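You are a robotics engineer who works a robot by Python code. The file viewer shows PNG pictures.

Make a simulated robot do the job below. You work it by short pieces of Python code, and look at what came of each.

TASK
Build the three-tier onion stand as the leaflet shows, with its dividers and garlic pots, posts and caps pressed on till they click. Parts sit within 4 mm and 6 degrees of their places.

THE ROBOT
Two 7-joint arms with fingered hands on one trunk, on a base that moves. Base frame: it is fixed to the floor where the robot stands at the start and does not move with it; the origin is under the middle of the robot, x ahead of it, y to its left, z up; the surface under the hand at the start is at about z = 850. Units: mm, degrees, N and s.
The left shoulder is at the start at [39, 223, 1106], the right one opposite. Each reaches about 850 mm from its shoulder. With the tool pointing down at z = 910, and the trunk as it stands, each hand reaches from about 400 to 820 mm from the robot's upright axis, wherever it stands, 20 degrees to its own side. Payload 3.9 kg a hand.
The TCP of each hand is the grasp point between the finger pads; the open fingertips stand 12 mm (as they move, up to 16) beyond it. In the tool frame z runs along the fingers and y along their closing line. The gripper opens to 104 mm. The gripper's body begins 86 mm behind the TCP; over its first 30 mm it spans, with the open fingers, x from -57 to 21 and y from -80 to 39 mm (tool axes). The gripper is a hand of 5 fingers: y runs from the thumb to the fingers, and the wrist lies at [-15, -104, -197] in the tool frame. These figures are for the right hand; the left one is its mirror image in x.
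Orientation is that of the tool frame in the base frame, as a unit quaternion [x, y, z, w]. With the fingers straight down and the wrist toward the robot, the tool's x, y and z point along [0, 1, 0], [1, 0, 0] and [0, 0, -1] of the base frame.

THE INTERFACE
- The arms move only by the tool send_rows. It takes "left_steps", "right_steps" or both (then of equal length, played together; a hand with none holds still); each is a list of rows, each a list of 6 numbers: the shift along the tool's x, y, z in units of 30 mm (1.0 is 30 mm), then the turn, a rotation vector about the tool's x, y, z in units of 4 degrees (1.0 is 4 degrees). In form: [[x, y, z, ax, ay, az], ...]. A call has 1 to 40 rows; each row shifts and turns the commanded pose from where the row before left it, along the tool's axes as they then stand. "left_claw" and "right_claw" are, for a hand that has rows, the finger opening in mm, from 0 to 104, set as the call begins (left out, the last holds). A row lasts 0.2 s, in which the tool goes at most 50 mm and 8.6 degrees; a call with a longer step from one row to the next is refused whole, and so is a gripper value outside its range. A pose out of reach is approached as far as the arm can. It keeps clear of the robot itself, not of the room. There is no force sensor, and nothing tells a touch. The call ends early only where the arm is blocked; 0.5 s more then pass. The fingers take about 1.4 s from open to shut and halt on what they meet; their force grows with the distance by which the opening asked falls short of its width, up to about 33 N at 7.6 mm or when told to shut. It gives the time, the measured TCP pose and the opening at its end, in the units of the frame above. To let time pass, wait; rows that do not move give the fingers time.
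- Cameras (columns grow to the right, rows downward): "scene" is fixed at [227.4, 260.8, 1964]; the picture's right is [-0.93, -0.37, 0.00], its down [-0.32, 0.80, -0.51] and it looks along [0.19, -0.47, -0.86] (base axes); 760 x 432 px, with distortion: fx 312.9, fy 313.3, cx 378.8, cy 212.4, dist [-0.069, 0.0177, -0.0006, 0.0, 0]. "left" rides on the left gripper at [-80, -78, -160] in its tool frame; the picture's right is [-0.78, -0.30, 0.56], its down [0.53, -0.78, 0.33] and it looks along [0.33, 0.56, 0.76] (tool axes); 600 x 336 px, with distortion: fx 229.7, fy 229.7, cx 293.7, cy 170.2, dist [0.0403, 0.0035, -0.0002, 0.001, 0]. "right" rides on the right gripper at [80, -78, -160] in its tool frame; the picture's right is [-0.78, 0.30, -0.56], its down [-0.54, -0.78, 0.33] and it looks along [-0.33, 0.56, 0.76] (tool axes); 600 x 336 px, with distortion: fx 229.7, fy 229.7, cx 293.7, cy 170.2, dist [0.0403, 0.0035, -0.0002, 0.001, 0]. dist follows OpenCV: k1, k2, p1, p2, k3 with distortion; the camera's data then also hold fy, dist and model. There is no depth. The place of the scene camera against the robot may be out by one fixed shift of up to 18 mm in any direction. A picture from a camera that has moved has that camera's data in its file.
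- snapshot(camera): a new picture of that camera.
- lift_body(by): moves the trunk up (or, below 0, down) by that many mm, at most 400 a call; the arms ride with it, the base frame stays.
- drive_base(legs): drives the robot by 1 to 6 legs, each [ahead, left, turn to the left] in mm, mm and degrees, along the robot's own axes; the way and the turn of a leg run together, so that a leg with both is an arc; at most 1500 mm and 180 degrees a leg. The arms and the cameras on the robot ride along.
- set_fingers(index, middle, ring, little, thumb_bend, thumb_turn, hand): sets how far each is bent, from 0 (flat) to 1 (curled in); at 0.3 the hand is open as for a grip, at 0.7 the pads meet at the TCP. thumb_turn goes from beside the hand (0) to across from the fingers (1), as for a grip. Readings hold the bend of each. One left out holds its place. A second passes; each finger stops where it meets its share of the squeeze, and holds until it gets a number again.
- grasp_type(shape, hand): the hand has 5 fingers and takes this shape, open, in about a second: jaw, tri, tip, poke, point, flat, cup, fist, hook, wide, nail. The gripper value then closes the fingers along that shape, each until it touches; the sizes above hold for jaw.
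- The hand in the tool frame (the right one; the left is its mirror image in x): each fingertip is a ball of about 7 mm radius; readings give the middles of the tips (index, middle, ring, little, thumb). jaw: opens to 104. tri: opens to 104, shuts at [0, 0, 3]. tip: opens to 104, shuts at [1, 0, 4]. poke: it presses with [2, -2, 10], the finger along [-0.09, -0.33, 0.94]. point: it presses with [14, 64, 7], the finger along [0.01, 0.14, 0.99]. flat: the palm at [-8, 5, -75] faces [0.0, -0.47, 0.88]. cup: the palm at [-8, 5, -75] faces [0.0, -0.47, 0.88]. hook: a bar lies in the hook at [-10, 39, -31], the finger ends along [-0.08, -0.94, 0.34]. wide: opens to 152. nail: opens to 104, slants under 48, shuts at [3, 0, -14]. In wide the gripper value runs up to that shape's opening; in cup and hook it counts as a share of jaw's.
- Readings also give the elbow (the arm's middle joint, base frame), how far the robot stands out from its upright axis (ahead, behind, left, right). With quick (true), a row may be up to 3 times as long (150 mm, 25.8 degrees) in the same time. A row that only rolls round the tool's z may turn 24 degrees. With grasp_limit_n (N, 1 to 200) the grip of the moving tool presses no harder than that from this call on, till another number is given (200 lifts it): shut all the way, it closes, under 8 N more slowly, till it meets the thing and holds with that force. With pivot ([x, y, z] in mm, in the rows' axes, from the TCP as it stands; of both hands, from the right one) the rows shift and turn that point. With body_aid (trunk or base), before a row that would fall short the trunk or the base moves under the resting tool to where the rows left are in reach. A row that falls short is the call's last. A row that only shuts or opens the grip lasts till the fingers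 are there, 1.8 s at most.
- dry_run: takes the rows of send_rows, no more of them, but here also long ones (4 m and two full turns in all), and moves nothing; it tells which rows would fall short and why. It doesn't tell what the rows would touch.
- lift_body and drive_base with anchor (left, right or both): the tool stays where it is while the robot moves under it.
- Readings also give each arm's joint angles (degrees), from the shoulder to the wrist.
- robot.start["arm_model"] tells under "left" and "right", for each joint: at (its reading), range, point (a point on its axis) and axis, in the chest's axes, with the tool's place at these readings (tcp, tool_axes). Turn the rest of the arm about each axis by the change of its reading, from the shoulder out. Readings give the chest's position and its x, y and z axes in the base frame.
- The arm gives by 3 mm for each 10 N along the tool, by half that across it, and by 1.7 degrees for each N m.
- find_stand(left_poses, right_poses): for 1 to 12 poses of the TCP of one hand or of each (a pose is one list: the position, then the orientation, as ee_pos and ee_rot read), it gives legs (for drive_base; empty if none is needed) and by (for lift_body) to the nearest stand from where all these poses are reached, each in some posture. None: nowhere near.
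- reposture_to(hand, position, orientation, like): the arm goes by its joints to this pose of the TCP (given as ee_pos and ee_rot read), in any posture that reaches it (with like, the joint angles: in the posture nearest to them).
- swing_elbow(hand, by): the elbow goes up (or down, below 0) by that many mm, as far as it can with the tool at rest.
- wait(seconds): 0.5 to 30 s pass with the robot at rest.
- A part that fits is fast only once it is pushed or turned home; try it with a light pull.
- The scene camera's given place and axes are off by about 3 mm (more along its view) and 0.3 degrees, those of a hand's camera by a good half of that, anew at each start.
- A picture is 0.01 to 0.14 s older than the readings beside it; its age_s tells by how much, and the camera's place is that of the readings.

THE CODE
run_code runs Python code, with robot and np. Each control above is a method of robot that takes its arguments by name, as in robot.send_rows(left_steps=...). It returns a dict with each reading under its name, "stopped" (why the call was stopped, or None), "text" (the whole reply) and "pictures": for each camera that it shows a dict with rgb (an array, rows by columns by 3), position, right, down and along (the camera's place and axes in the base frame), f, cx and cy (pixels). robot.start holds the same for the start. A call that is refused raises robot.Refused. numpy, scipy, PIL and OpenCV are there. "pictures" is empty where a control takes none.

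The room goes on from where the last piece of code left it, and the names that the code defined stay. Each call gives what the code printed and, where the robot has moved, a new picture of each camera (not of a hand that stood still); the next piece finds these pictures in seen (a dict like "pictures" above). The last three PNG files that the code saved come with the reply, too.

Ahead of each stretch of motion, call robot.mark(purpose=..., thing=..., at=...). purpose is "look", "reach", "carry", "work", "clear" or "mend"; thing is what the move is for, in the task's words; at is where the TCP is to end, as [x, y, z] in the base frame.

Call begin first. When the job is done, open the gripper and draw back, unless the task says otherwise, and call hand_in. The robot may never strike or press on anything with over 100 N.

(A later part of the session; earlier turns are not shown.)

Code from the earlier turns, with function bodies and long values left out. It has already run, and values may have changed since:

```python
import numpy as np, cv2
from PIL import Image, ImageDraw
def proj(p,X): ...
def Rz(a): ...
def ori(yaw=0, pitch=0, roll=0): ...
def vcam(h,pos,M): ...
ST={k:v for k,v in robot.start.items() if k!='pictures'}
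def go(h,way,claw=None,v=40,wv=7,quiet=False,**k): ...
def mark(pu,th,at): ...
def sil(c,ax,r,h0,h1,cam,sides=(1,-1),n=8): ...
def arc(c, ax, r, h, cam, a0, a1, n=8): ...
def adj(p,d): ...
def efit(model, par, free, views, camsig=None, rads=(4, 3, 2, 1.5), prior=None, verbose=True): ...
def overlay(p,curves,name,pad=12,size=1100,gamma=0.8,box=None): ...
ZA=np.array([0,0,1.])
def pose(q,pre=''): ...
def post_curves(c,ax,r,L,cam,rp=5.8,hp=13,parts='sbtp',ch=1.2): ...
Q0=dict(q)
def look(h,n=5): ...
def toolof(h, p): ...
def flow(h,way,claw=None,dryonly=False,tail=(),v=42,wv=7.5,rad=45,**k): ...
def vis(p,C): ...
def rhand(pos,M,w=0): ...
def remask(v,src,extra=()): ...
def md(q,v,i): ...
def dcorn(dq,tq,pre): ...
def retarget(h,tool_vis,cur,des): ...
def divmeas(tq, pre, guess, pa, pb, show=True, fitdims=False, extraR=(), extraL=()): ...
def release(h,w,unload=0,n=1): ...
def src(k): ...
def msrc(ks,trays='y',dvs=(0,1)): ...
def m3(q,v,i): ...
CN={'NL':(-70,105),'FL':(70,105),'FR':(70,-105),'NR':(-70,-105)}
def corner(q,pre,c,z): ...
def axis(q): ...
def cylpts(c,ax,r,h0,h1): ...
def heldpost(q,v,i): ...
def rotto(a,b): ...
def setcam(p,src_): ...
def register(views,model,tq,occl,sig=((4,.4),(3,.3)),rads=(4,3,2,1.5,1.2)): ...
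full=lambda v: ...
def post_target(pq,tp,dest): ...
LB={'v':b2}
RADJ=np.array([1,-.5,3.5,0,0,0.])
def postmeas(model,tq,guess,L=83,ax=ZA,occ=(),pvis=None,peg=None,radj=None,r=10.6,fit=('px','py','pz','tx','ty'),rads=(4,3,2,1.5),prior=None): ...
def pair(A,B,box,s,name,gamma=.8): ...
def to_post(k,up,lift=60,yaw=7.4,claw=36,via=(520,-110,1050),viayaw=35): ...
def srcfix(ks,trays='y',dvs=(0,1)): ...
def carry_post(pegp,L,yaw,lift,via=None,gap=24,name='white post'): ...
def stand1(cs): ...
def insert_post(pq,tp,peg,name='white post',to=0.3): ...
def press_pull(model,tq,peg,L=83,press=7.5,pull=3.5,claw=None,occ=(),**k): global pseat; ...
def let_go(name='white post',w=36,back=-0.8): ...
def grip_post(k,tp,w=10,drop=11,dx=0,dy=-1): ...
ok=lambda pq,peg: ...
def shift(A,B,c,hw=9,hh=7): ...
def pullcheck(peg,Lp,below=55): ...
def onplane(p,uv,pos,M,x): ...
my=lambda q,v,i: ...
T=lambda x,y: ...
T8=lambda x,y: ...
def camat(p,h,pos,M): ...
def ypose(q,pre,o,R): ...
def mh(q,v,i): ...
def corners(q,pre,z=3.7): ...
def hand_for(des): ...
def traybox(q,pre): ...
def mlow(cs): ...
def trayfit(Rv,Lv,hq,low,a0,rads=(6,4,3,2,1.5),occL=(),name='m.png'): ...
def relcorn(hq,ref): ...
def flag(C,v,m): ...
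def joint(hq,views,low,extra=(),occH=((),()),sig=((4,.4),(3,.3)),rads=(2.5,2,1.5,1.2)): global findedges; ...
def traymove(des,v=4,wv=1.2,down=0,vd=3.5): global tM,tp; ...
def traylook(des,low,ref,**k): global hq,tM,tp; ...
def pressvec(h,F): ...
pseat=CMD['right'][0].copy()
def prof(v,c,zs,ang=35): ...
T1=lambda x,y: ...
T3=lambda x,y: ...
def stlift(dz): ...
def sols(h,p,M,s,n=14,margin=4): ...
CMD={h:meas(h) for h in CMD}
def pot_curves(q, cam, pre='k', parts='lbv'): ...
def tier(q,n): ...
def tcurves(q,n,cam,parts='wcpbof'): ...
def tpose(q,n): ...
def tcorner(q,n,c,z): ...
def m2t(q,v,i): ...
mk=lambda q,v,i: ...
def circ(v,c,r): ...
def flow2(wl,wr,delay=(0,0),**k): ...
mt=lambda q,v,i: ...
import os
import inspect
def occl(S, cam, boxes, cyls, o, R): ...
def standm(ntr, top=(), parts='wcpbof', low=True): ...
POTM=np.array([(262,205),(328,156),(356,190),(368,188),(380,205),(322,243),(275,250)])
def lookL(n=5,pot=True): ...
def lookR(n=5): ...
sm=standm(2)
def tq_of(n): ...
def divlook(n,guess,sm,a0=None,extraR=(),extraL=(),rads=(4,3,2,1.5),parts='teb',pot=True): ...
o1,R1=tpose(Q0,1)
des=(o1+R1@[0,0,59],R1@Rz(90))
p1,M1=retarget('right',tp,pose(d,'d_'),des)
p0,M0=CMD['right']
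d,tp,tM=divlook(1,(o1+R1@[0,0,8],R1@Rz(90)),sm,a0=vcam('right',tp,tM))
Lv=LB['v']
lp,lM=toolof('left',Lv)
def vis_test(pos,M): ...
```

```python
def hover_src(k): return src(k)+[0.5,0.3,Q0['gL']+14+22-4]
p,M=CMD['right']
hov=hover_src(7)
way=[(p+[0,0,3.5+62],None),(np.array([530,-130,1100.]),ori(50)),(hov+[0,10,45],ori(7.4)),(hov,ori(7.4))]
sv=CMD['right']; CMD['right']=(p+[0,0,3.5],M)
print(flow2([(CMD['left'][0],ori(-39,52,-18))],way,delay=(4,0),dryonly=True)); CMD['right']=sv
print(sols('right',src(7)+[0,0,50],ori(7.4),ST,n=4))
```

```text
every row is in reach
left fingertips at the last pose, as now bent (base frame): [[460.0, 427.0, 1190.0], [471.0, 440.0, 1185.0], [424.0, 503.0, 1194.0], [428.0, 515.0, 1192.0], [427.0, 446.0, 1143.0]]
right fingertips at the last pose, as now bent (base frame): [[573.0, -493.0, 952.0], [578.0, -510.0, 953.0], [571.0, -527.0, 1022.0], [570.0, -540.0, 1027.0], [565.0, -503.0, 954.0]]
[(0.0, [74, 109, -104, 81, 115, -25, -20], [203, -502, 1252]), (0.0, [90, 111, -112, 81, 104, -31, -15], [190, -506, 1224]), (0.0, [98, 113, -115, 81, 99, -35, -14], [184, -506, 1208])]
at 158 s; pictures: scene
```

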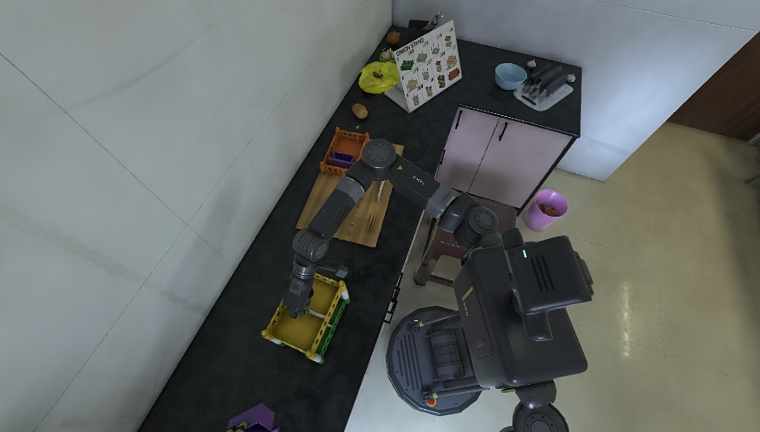

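```python
mark('clear','divider',CMD['right'][0]+[0,0,65])
release('right',36,3.5)
mark('reach','grey post',hov)
lp0,lM0=CMD['left']
flow2([(CMD['left'][0],ori(-39,52,-18))],way,delay=(4,0))
LB['v']=camat(LB['v'],'left',lp,CMD['left'][1]@lM0.T@lM)
tp,va=srcfix([4,5,6,7],'o',(1,))
overlay(va,vis(va,msrc([4,5,6,7],'o',(1,))(Q0,va,0)),'a.png',box=(100,20,420,336),size=1000)
La=lookL(6); sm=standm(2)
_,(b2,)=efit(sm,Q0,[],[setcam(La,LB['v'])],[(4,.4)],rads=(5,4,3,2,1.5)); LB['v']=b2
overlay(b2,vis(b2,sm(Q0,b2,1)),'b.png',box=(340,120,600,336),size=900)
```

```text
right pos [ 500.   142.3 1035.5] err [-1.79  1.1   0.4 ] rot err [-0.25 -0.16 -0.06] w 2.5 q [101, 49, -105, 100, 104, -38, -11]
t 159.3 stopped: None
left pos [ 444.6  442.1 1167.6] err [-0.4 -2.9  2.6] rot err [ 0.28 -0.44  0.13] w 44.3 q [66, 39, -45, 62, 139, -59, -55]
right pos [ 572.4 -502.3  959.5] err [ 0.78 -0.08  1.04] rot err [ 0.01 -0.16  0.14] w 35.9 q [121, 119, -114, 85, 82, -56, -11]
t 164.9 stopped: None

  med res [(0.19, 335)] cam [[0.18, 1.5, -0.05, 0.04, 0.08, -0.06]]
vis [ 570.78 -503.27  962.41] vis-cmd [-0.84 -1.06  3.94]

  med res [(0.23, 426)] cam [[1.0, 0.66, -1.07, 0.15, -0.31, -0.01]]
at 165 s; pictures: scene, right, left, a.png, b.png
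```

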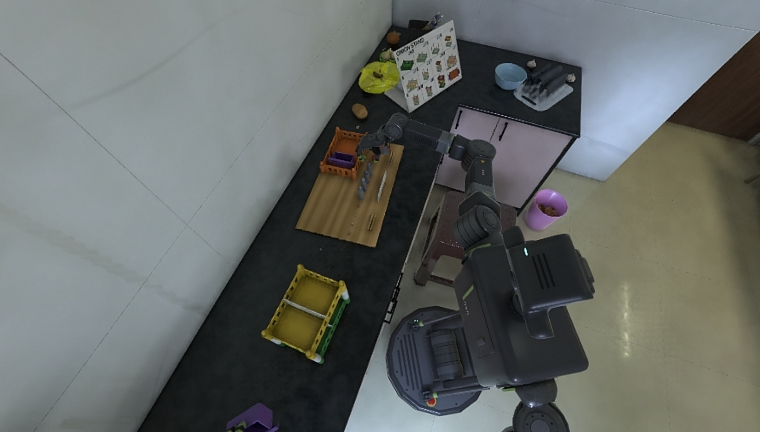

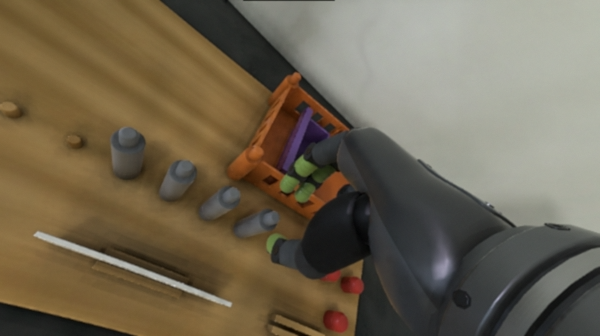

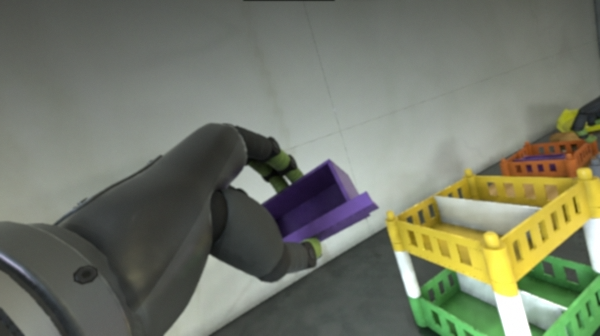

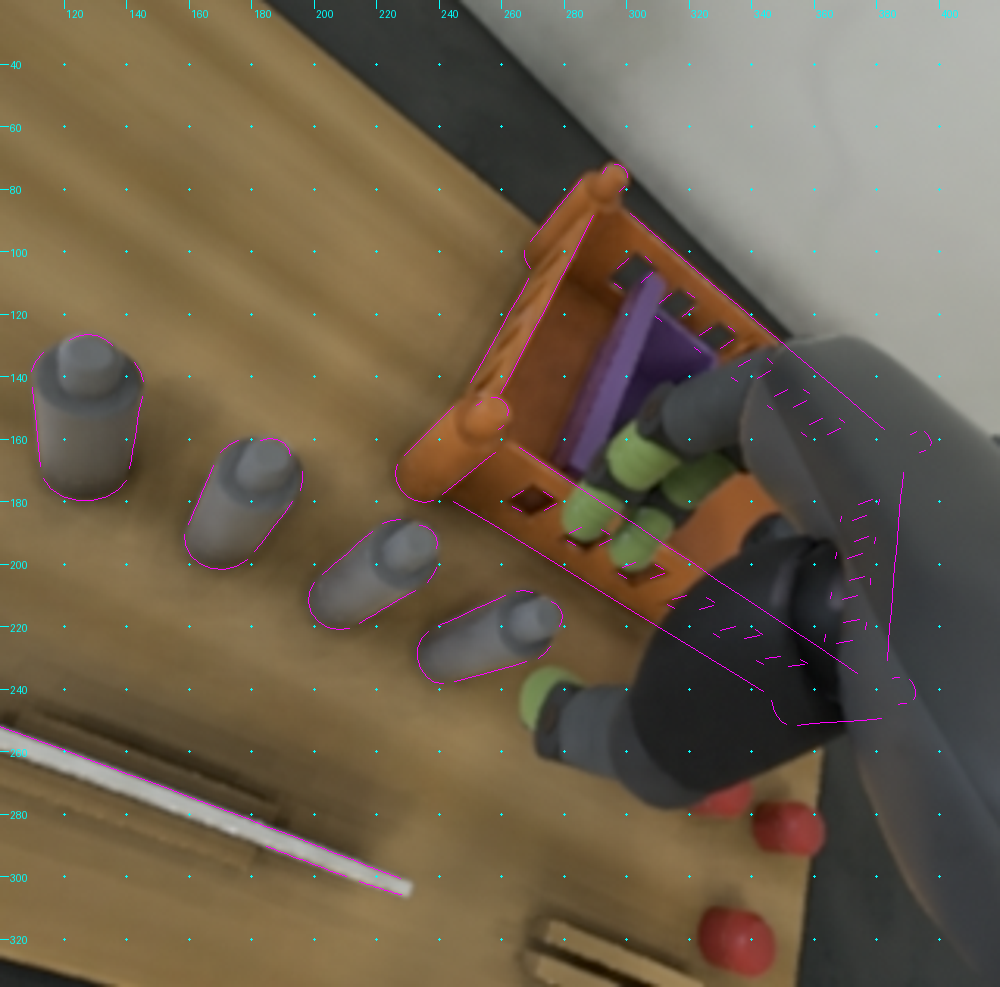

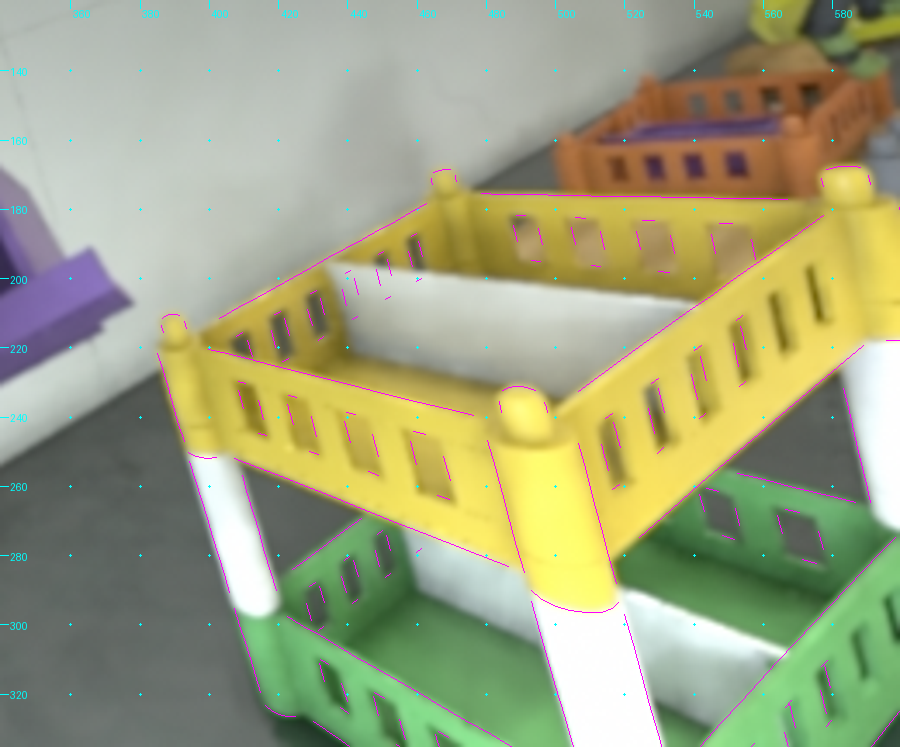

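```python
GL=Q0['gL']; VOFF=np.array([-0.5,-2,5.2])
def postmeas2(model,guess,peg,L=GL,ax=ZA,r=10.6,pvis=None,rads=(4,3,2,1.5),prior=None,fit=('px','py','pz','tx','ty'),occ=(),n=6,top=15):
    R_=lookR(n); L_=lookL(n)
    a=adj(R_,RADJ); b=setcam(L_,LB['v']); tp,tM=toolof('right',a)
    cy=cylpts(guess,ax,r+3,-1,L+top)
    a2,b2=register([a,b],model,Q0,[[cy]+list(occ),[cy]+rhand(tp,tM,10)+list(occ)]); LB['v']=b2; LB['r']=a2
    tp,tM=toolof('right',a2)
    pq=dict(px=guess[0],py=guess[1],pz=guess[2],tx=np.degrees(np.arctan2(ax[0],ax[2])),ty=np.degrees(np.arctan2(ax[1],ax[2])),pr=r,pvis=pvis or L-26,pL=L,php=15)
    pq,_=efit(heldpost,pq,list(fit),[a2,b2],rads=rads,prior=prior)
    c=np.array([pq['px'],pq['py'],pq['pz']])
    print('vis-cmd',tp-CMD['right'][0],'in tool',tM.T@(c-tp),np.degrees(tM.T@axis(pq))[:2],'REL peg',c-peg)
    ims=[]
    for i,v in enumerate((a2,b2)):
        uv=proj(v,[c-[0,0,30],c+axis(pq)*(L+15)]); m_=uv.mean(0); s=max(35,np.abs(uv[0]-uv[1]).max()/2+16)
        overlay(v,post_curves(c,axis(pq),r,L,v['position'],hp=15,rp=5.6)+vis(v,model(Q0,v,i)),'t.png',box=(int(m_[0]-s),int(m_[1]-s),int(m_[0]+s),int(m_[1]+s)),size=700); ims.append(Image.open('t.png').copy())
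    A,B=ims; W=Image.new('RGB',(A.width+B.width,max(A.height,B.height))); W.paste(A,(0,0)); W.paste(B,(A.width,0)); os.remove('t.png'); W.save('m.png')
    return pq,tp
peg=tcorner(Q0,1,'FL',58.7)
grip_post(7,tp,w=12.5)
okc=carry_post(peg,GL,45,95,via=[((560,-160,1150),25)],name='grey post')
if okc:
    sm=standm(2)
    pq,tp=postmeas2(sm,CMD['right'][0]+VOFF-[0,0,GL-10],peg,rads=(6,4,3,2,1.5))
```

```text
right pos [ 571.8 -502.2  913.6] err [ 0.84 -0.61  1.08] rot err [0.   0.   0.14] w 15.2 q [124, 119, -122, 82, 82, -49, -12]
t 167.6 stopped: None
[[9.6, 11.9, 3.9], [-7.9, 14.9, 2.6], [-24.2, -6.6, -61.2], [-35.6, -8.7, -66.7], [0.7, -12.7, 1.5]]
right pos [ 568.9  247.8 1122.6] err [-2.63  1.17  0.24] rot err [0.19 0.17 0.08] w 15.4 q [106, 24, -98, 75, 80, -62, 41]
t 173.7 stopped: None
[[8.7, 11.3, 3.5], [-9.4, 16.0, 2.5], [-25.2, -5.1, -65.3], [-37.0, -5.8, -69.8], [0.3, -13.1, 1.8]]

  med res [(0.2, 120), (0.24, 418)] cam [[-2.23, -0.88, 0.47, -0.3, -0.13, -0.08], [0.13, 2.34, -0.84, -0.05, -0.03, 0.03]]
px=571.68(0.26) py=244.67(0.17) pz=1075.10(0.29) tx=1.47(1.03) ty=1.05(0.60)
  med res [(0.04, 29), (0.33, 46)] cam []
vis-cmd [-1.7  -1.32  5.05] in tool [-1.51  0.75 52.32] [-0.57  1.89] REL peg [ 0.65  0.04 24.9 ]
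at 174 s; pictures: scene, right, m.png
```

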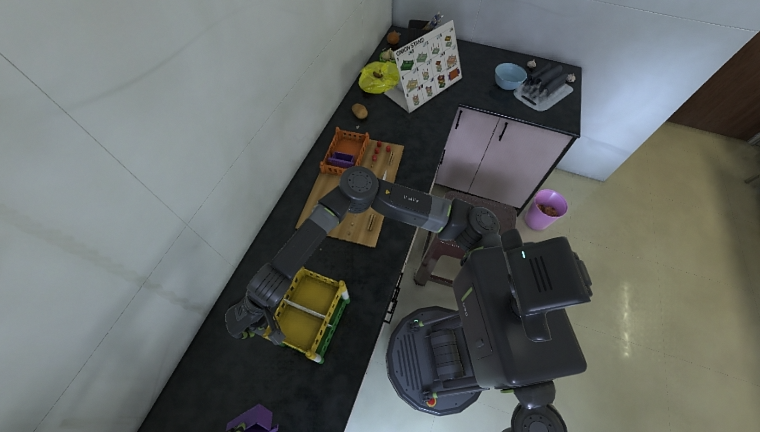

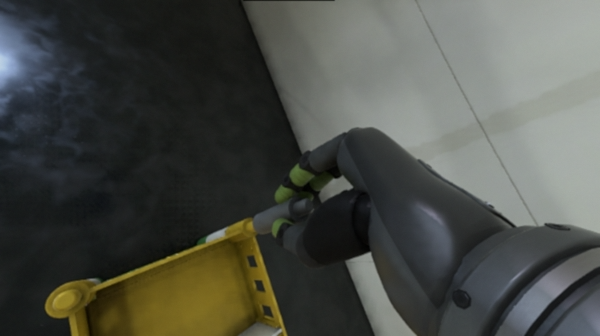

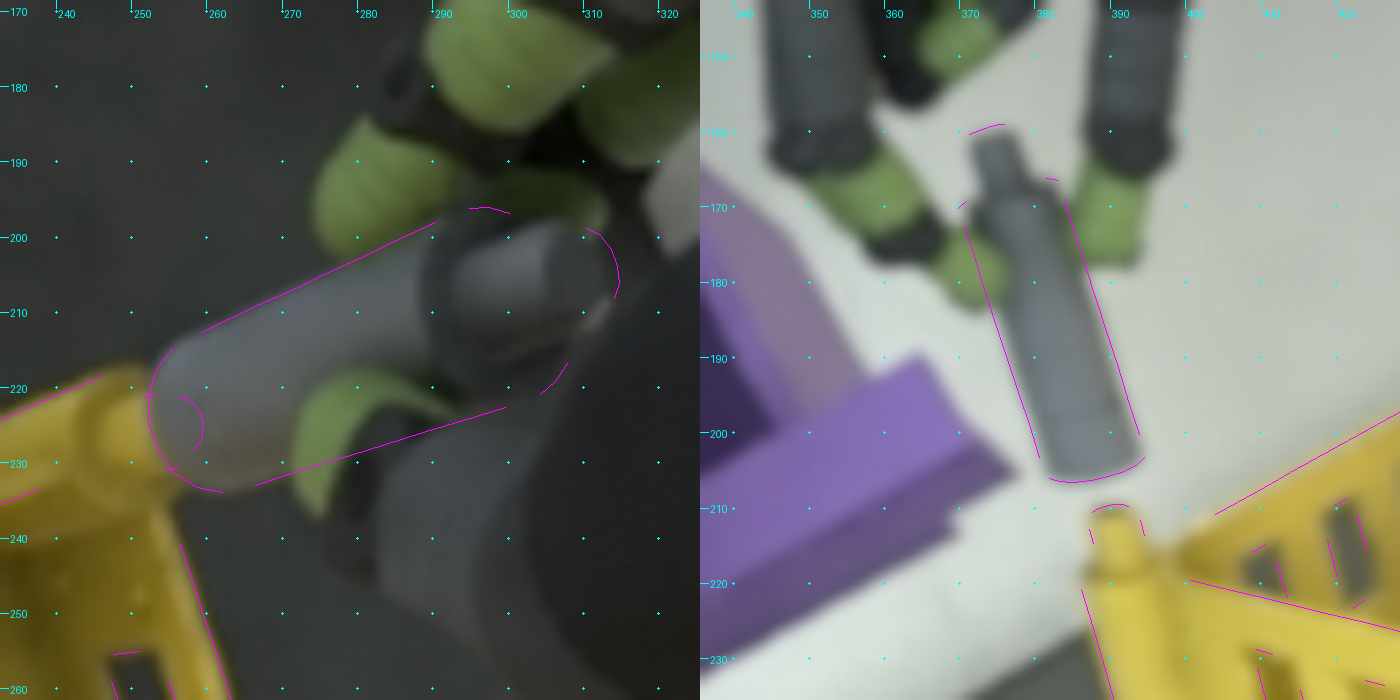

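```python
def heldpost(q,v,i):
    c=np.array([q['px'],q['py'],q['pz']]); ax=axis(q); cam=v['position']; r=q['pr']-(q.get('dr',0) if i==1 else 0)
    C=sil(c,ax,r,3,q['pvis'],cam,n=16)+[arc(c,ax,r,0,cam,-75,75,14)]
    if q.get('ptop',1):
        if i==0: C+=[arc(c,ax,q['pr'],q['pL'],cam,-50,50,6),arc(c,ax,4.9,q['pL']+14,cam,-60,60,5)]
        else: C+=sil(c,ax,5.4-q.get('dr',0),q['pL']+4,q['pL']+12,cam,n=4)
    return C
pq['dr']=0.3
pq2,_=efit(heldpost,pq,['px','py','pz','tx','ty','dr'],[LB['r'],LB['v']],rads=(3,2,1.5))
print(np.array([pq2[k] for k in('px','py','pz')])-peg)
overlay(LB['r'],heldpost(pq2,LB['r'],0),'a.png',size=800); overlay(LB['v'],heldpost(pq2,LB['v'],1),'b.png',size=800)
```

```text
px=571.74(0.21) py=244.72(0.14) pz=1074.86(0.28) tx=1.42(0.46) ty=0.75(0.44) dr=0.57(0.13)
  med res [(0.1, 30), (0.13, 54)] cam []
[ 0.71  0.09 24.66]
at 174 s; pictures: a.png, b.png
```

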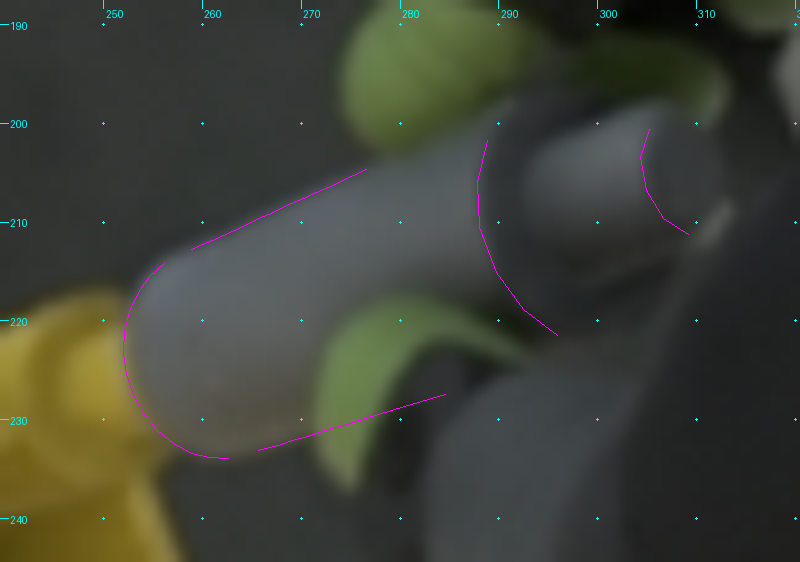

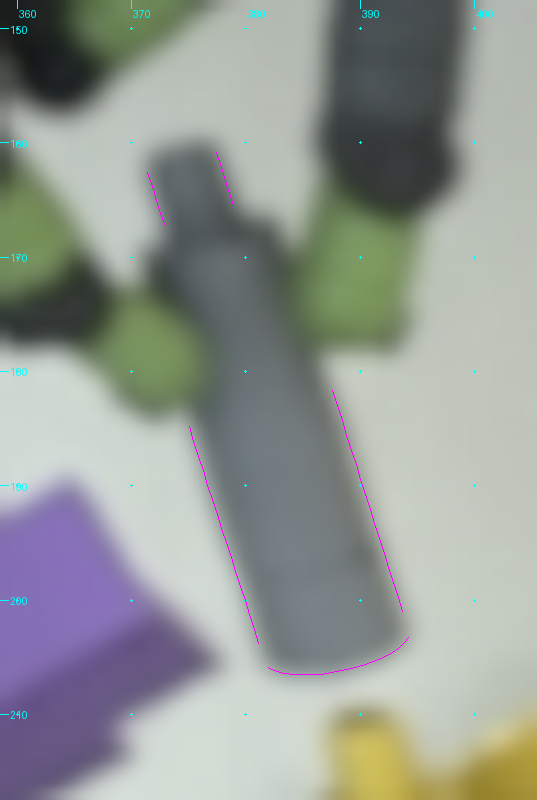

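```python
_pm=inspect.getsource(postmeas2).replace("php=15)","php=15,dr=0.5)").replace("def postmeas2","def postmeas2")
exec(_pm)
insert_post(pq2,tp,peg,name='grey post')
pq,tp=postmeas2(sm,peg+[0,0,1],peg)
```

```text
right pos [ 568.5  247.1 1100.4] err [-1.02  1.24  2.47] rot err [ 0.02 -0.01  0.08] w 16.2 q [105, 24, -101, 78, 77, -59, 45]
t 175.5 stopped: None
[[8.7, 11.3, 3.0], [-9.4, 16.0, 2.5], [-25.2, -5.1, -65.3], [-37.0, -5.8, -69.8], [0.3, -13.1, 1.8]]

  med res [(0.13, 104), (0.23, 409)] cam [[1.02, -0.27, -1.19, -0.2, 0.06, 0.14], [-0.02, 0.12, 0.01, 0.0, -0.0, -0.0]]
px=571.93(0.26) py=244.16(0.17) pz=1049.95(0.30) tx=-0.09(0.69) ty=0.66(0.53)
  med res [(0.1, 31), (0.11, 54)] cam []
vis-cmd [-0.25 -1.24  4.28] in tool [-1.63  0.3  52.31] [-0.11  1.78] REL peg [ 0.9  -0.47 -0.25]
at 175 s; pictures: scene, right, m.png
```

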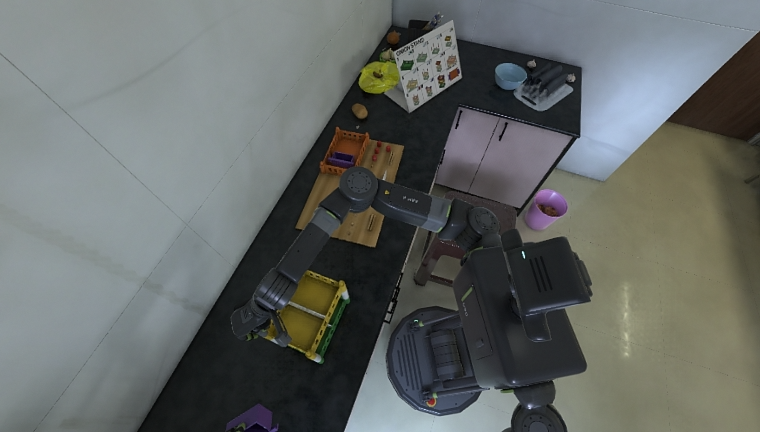

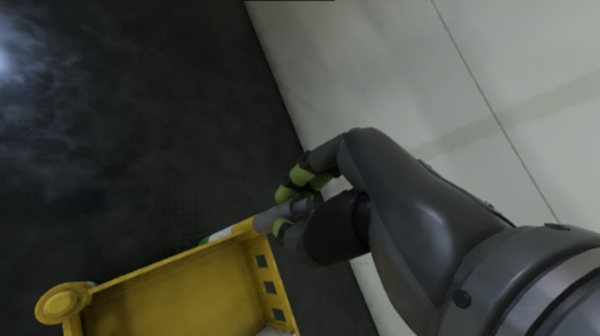

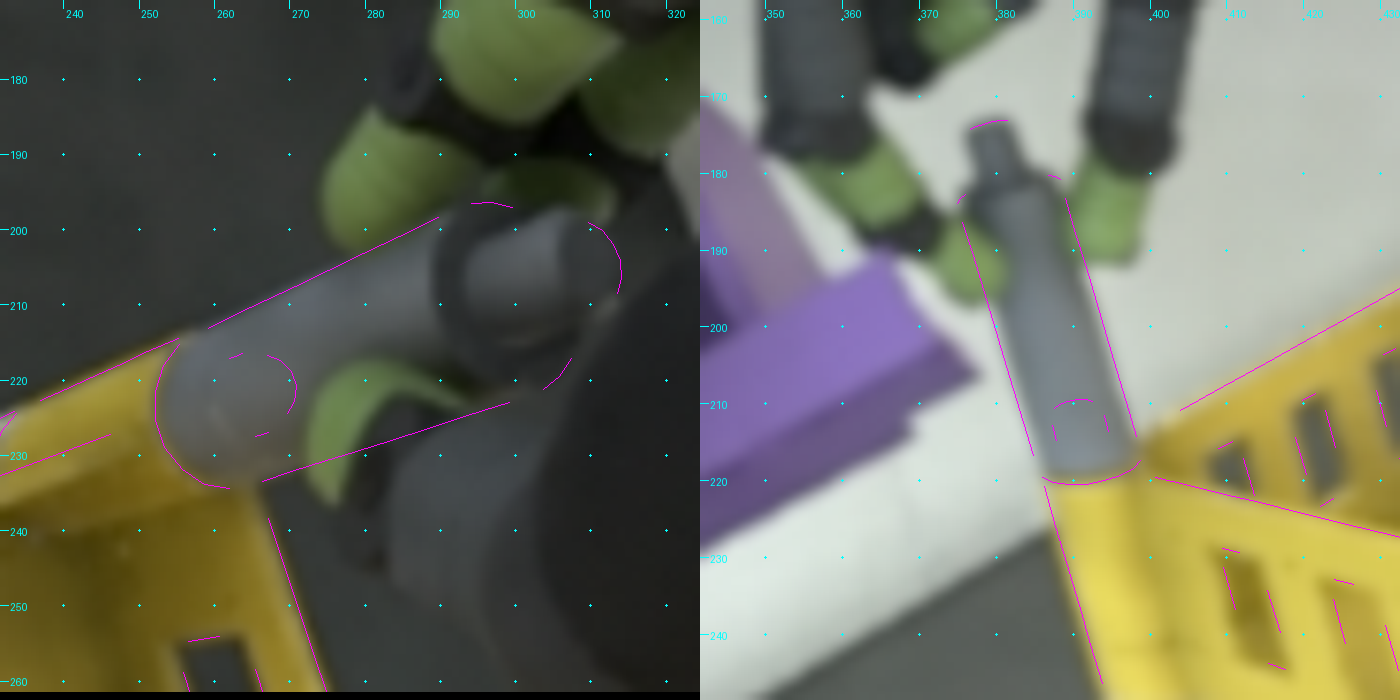

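```python
def press_pull2(model,peg,L=GL,press=7.5,pull=3.5,claw=10,below=50,meas_=None,**k):
    global pseat
    pseat=CMD['right'][0].copy(); L0=LB['v']; R0=LB['r']
    go('right',[(pseat+[0,0,-press],None,2.2)],claw=claw); print(ST['right_fingertips'])
    pq,tp=(meas_ or postmeas2)(model,peg,peg,L=L,**k); Lpre=LB['v']; Rpre=LB['r']
    go('right',[(pseat+[0,0,pull],None,3.5)])
    Lp=look('left',8); Rp=look('right',6)
    u=proj(Lpre,peg)[0].astype(int); w=proj(Rpre,peg)[0].astype(int)
    pair(Lpre,Lp,(u[0]-30,u[1]-45,u[0]+30,u[1]+45),8,'a.png'); pair(Rpre,Rp,(w[0]-45,w[1]-40,w[0]+45,w[1]+40),7,'b.png',.6)
    rises(L0,Lpre,peg,L,below,'press'); rises(Lpre,Lp,peg,L,below,'pull')
    return pq,tp,Rp,Lp
def rises(A,B,peg,L,below,txt):
    v=LB['v']; out=[]
    for z,hh in((L+14,4),(0,5),(-55,6)):
        X=peg+[0,0,z]; u=proj(v,X)[0]; up=proj(v,X+[0,0,1])[0]-u; s=np.linalg.norm(up)
        d=shift(A,B,u+[0,2*(z<=0)],int((8 if z>0 else 14)*s)+2,hh); out.append(round(float(d@up/s/s),2))
    print(txt,'rise mm: top, joint, tray foot',out)
pq,tp,Rp,Lp=press_pull2(sm,peg)
```

```text
right pos [ 568.2  245.9 1098.2] err [-1.32  0.04  7.77] rot err [ 0.3  -0.25  0.19] w 14.1 q [104, 25, -101, 78, 76, -58, 45]
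t 176.7 stopped: None
[[9.6, 11.2, 3.5], [-8.1, 14.4, 2.0], [-25.2, -5.1, -65.3], [-37.0, -5.8, -69.8], [0.3, -13.1, 1.8]]

  med res [(0.13, 102), (0.25, 404)] cam [[0.5, -1.35, -0.19, -0.21, 0.13, 0.0], [-1.09, -0.19, 0.04, 0.0, -0.05, 0.03]]
px=571.28(0.25) py=244.44(0.18) pz=1050.36(0.28) tx=0.10(0.72) ty=-0.13(0.60)
  med res [(0.11, 30), (0.07, 54)] cam []
vis-cmd [-0.46 -1.13 10.14] in tool [-1.36 -0.1  50.24] [-0.64  1.62] REL peg [ 0.24 -0.19  0.16]
right pos [ 568.1  245.  1101.2] err [-1.42 -0.86 -0.23] rot err [-0.23 -0.03  0.18] w 14.1 q [105, 25, -100, 79, 77, -59, 45]
t 178.1 stopped: None
press rise mm: top, joint, tray foot [-0.77, 0.01, 0.35]
pull rise mm: top, joint, tray foot [1.74, 1.68, -0.51]
at 178 s; pictures: scene, m.png, a.png, b.png
```

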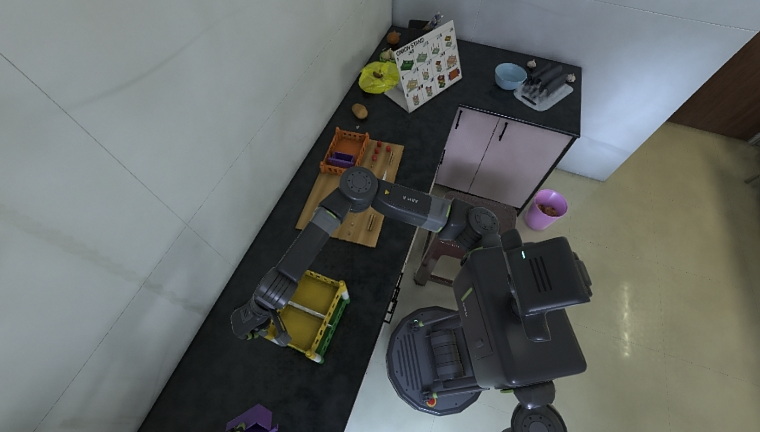

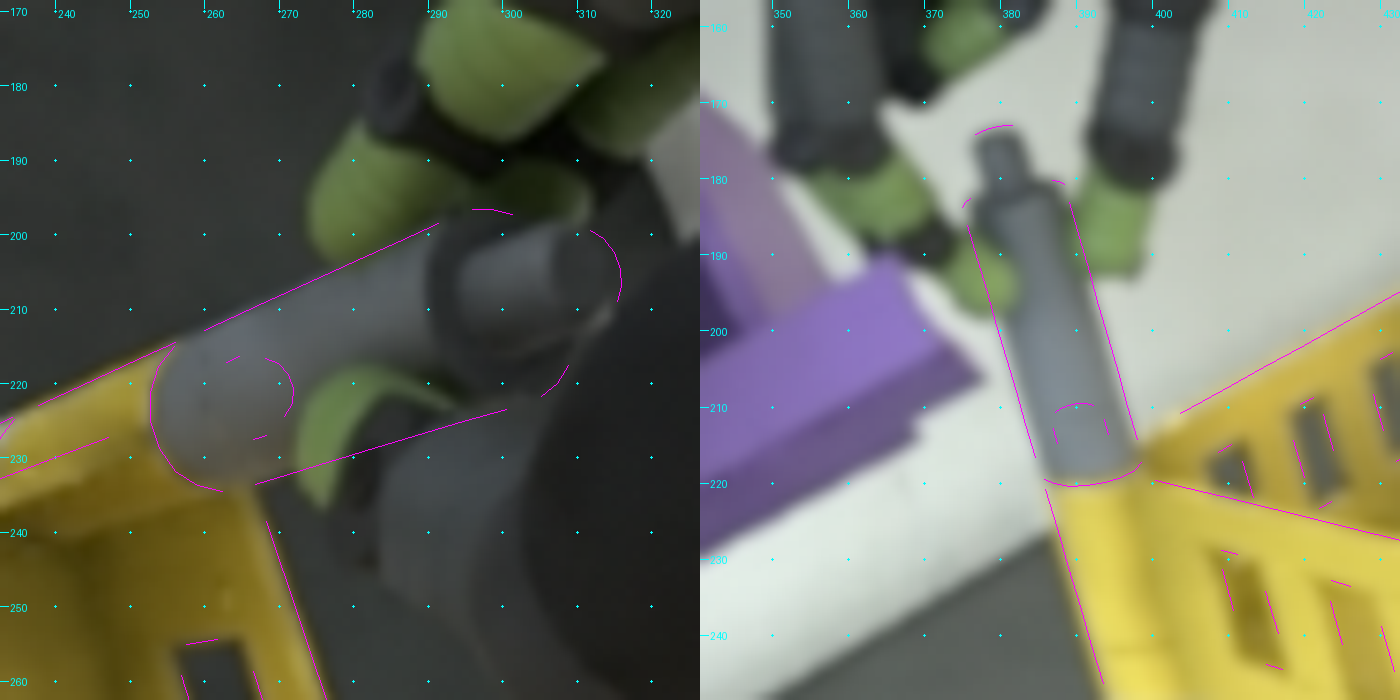

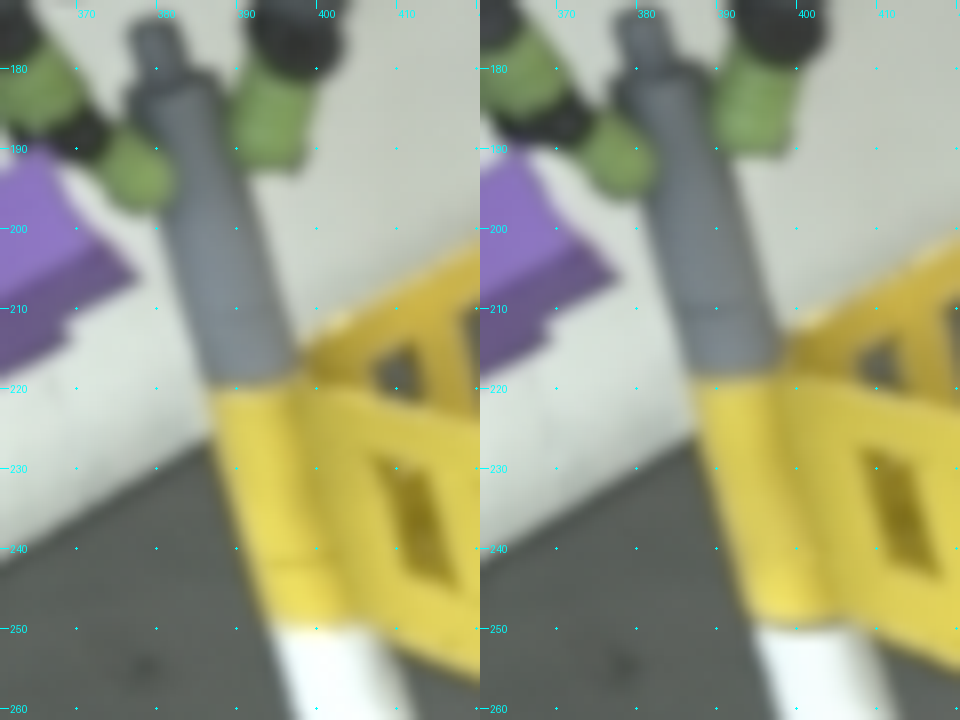

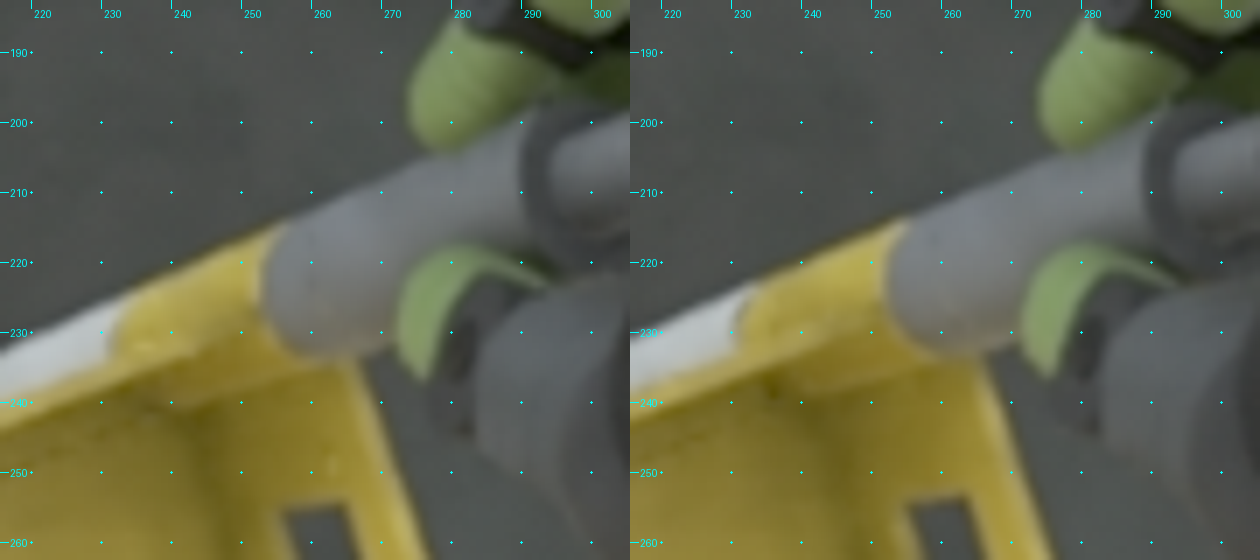

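```python
WIN={'FL':(36.6,106.6),'NL':(-36.6,106.6),'NR':(-71.6,-68.7),'FR':(36.6,-104)}
def rises(A,B,peg,L,below,txt):
    v=LB['v']; out=[]; o,R=pose(Q0,'g'); l=R.T@(peg-o); c=min(CN,key=lambda c:np.hypot(CN[c][0]-l[0],CN[c][1]-l[1]))
    for X,hw,hh in((peg+[0,0,L+TOPH],8,4),(peg,14,5),(o+R@[*WIN[c],l[2]-(25 if c!='FR' else 12)],12,10 if c!='FR' else 6)):
        u=proj(v,X)[0]; up=proj(v,X+[0,0,1])[0]-u; s=np.linalg.norm(up)
        d=shift(A,B,u,int(hw*s)+2,hh); out.append(round(float(d@up/s/s),2))
    print(txt,'rise mm: top, joint, tray window',out)
TOPH=14
rises(LB['v'],Lp,peg,GL,0,'pull')
def to_grey(k,ks,lift=55,via=(560,-150,1150)):
    p,M=CMD['right']; hov=hover_src(k)
    way=[(p+[0,0,lift],None),(np.array(via,float),ori(25)),(hov+[0,0,45],ori(7.4)),(hov,ori(7.4))]
    n,t=flow('right',way,dryonly=True)
    if not t.startswith('every'): print(t); return
    mark('reach','grey post',hov); flow('right',way,rad=35)
    return srcfix(ks,'o',(1,))
let_go('grey post')
tp,va=to_grey(6,[4,5,6])
La=lookL(6); Qs,(b2,)=efit(standm(2,['FL']),Q0,['gx','gy','gyaw'],[setcam(La,LB['v'])],rads=(3,2,1.5))
```

```text
pull rise mm: top, joint, tray window [1.74, 1.75, 1.82]
open 36.1
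right pos [ 566.8 -459.1  958.6] err [0.5  0.53 0.14] rot err [-0.25  0.07  0.14] w 36.1 q [119, 120, -114, 94, 77, -55, -1]
t 186.3 stopped: None

  med res [(0.18, 271)] cam [[-0.59, -0.36, -0.5, 0.07, 0.14, -0.12]]
vis [ 565.6  -460.    961.22] vis-cmd [-0.7  -0.37  2.76]
gx=501.46(0.06) gy=140.81(0.10) gyaw=0.41(0.03)
  med res [(0.24, 437)] cam []
at 186 s; pictures: scene, right
```

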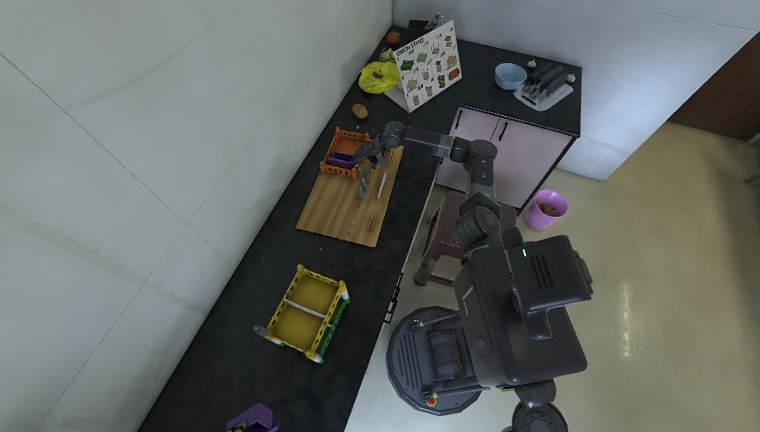

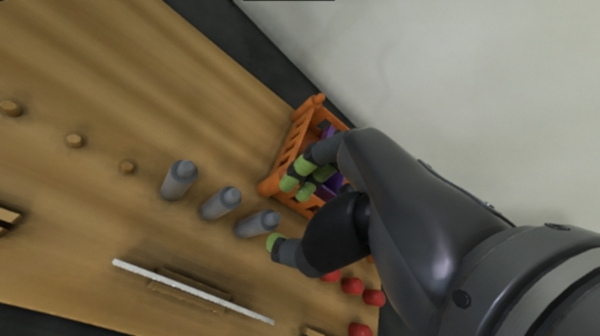

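```python
peg=tcorner(Q0,1,'FR',58.7); sm=standm(2,['FL'])
grip_post(6,tp,w=12.5)
okc=carry_post(peg,GL,45,95,via=[((570,-200,1120),25)],name='grey post')
if okc: pq,tp=postmeas2(sm,CMD['right'][0]+VOFF-[0,0,GL-10],peg,rads=(6,4,3,2,1.5))
```

```text
right pos [ 565.7 -460.3  914.8] err [ 0.19 -0.62  1.1 ] rot err [-0.24 -0.1   0.14] w 15.0 q [121, 120, -123, 91, 76, -48, -2]
t 188.9 stopped: None
[[9.1, 12.9, 3.0], [-8.7, 15.1, 3.3], [-25.0, -6.4, -60.9], [-35.3, -8.2, -66.3], [0.1, -11.4, 1.1]]
right pos [ 572.4   36.3 1122.4] err [-1.12 -0.34  0.04] rot err [ 0.26  0.02 -0.03] w 16.0 q [114, 59, -103, 104, 83, -61, 34]
t 193.9 stopped: None
[[8.4, 13.7, 2.5], [-10.2, 13.3, 3.4], [-25.1, -4.6, -66.5], [-37.4, -5.1, -70.3], [1.3, -13.0, 1.7]]

  med res [(0.15, 217), (0.24, 429)] cam [[-0.4, 0.18, 1.41, -0.13, -0.14, 0.03], [0.62, -1.21, 1.24, -0.11, 0.51, 0.12]]
px=574.11(0.20) py=34.60(0.16) pz=1072.97(0.28) tx=1.30(0.44) ty=1.95(0.45)
  med res [(0.05, 33), (0.11, 54)] cam []
vis-cmd [-0.8  -1.45  4.88] in tool [-1.32  0.5  54.27] [0.37 2.37] REL peg [ 1.1  -0.04 22.77]
at 194 s; pictures: scene, right, m.png
```

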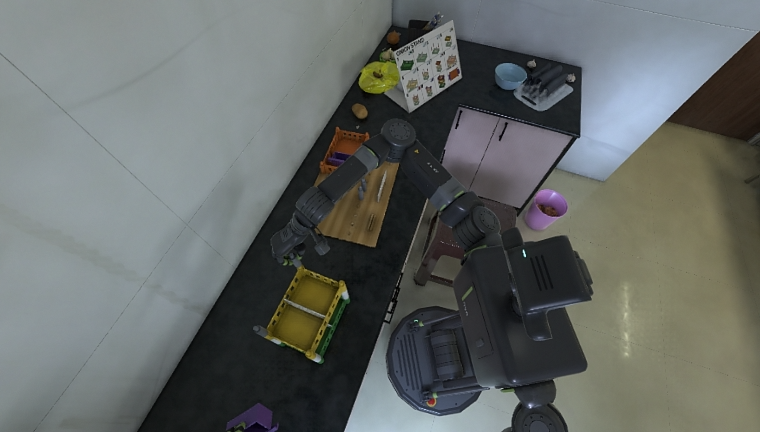

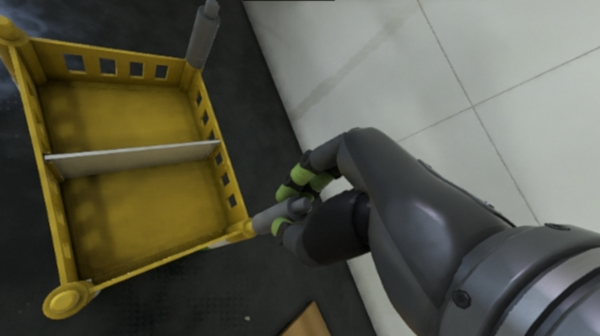

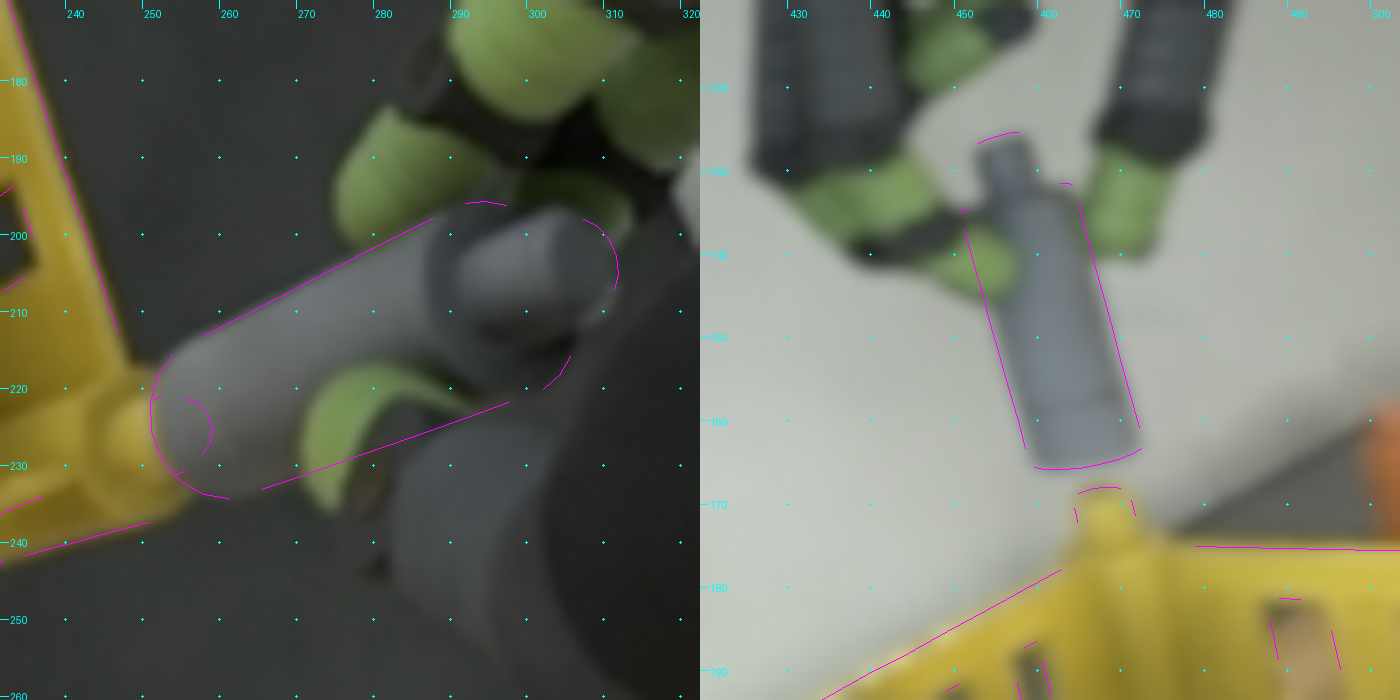

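```python
def seat_and_press(pq,tp,peg,sm,name='grey post'):
    insert_post(pq,tp,peg,name=name)
    pq,tp=postmeas2(sm,peg+[0,0,1],peg)
    c=np.array([pq['px'],pq['py'],pq['pz']])-peg
    if np.hypot(*c[:2])<1.6 and c[2]<2.2 and np.hypot(pq['tx'],pq['ty'])<2.5:
        return press_pull2(sm,peg)
    print('NOT SEATED'); return pq,tp,None,None
pq,tp,Rp,Lp=seat_and_press(pq,tp,peg,sm)
```

```text
right pos [ 568.5   34.6 1100.8] err [-2.69 -0.24  0.97] rot err [-0.01  0.   -0.03] w 16.5 q [111, 61, -104, 108, 79, -58, 37]
t 195.8 stopped: None
[[9.3, 12.7, 2.5], [-10.2, 13.3, 3.4], [-25.1, -4.6, -66.5], [-37.4, -5.1, -70.3], [-0.9, -13.1, 2.0]]

  med res [(0.22, 228), (0.23, 424)] cam [[-1.13, -0.94, 0.78, -0.09, -0.17, 0.04], [-0.33, -0.13, 0.21, -0.01, 0.06, 0.07]]
px=572.95(0.21) py=34.30(0.17) pz=1050.58(0.32) tx=-1.01(0.45) ty=0.81(0.48)
  med res [(0.08, 33), (0.14, 54)] cam []
vis-cmd [-1.91 -1.35  5.93] in tool [-2.51  1.05 55.24] [1.8  2.05] REL peg [-0.07 -0.34  0.38]
right pos [ 569.6   34.5 1099.1] err [-1.59 -0.34  6.77] rot err [ 0.42 -0.18 -0.07] w 15.1 q [110, 61, -104, 108, 78, -57, 37]
t 197.0 stopped: None
[[8.1, 12.0, 3.0], [-10.2, 13.3, 3.4], [-25.1, -4.6, -66.5], [-37.4, -5.1, -70.3], [-0.9, -13.1, 2.0]]

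  med res [(0.24, 236), (0.23, 418)] cam [[-1.39, 0.5, 1.13, -0.17, -0.09, 0.04], [-0.29, 0.1, 0.04, -0.0, -0.02, -0.04]]
px=573.26(0.21) py=34.45(0.17) pz=1050.39(0.30) tx=-0.86(0.47) ty=0.64(0.51)
  med res [(0.11, 32), (0.09, 54)] cam []
vis-cmd [-1.54 -1.08 11.85] in tool [-2.43  0.58 53.86] [1.46 2.45] REL peg [ 0.24 -0.19  0.19]
right pos [ 568.6   34.3 1102.4] err [-2.59 -0.54 -0.93] rot err [ 0.13  0.32 -0.07] w 15.1 q [111, 61, -103, 108, 79, -58, 37]
t 198.3 stopped: None
press rise mm: top, joint, tray window [-0.7, -0.29, 0.16]
pull rise mm: top, joint, tray window [1.95, 2.12, 1.92]
at 198 s; pictures: scene, right, m.png, a.png, b.png
```

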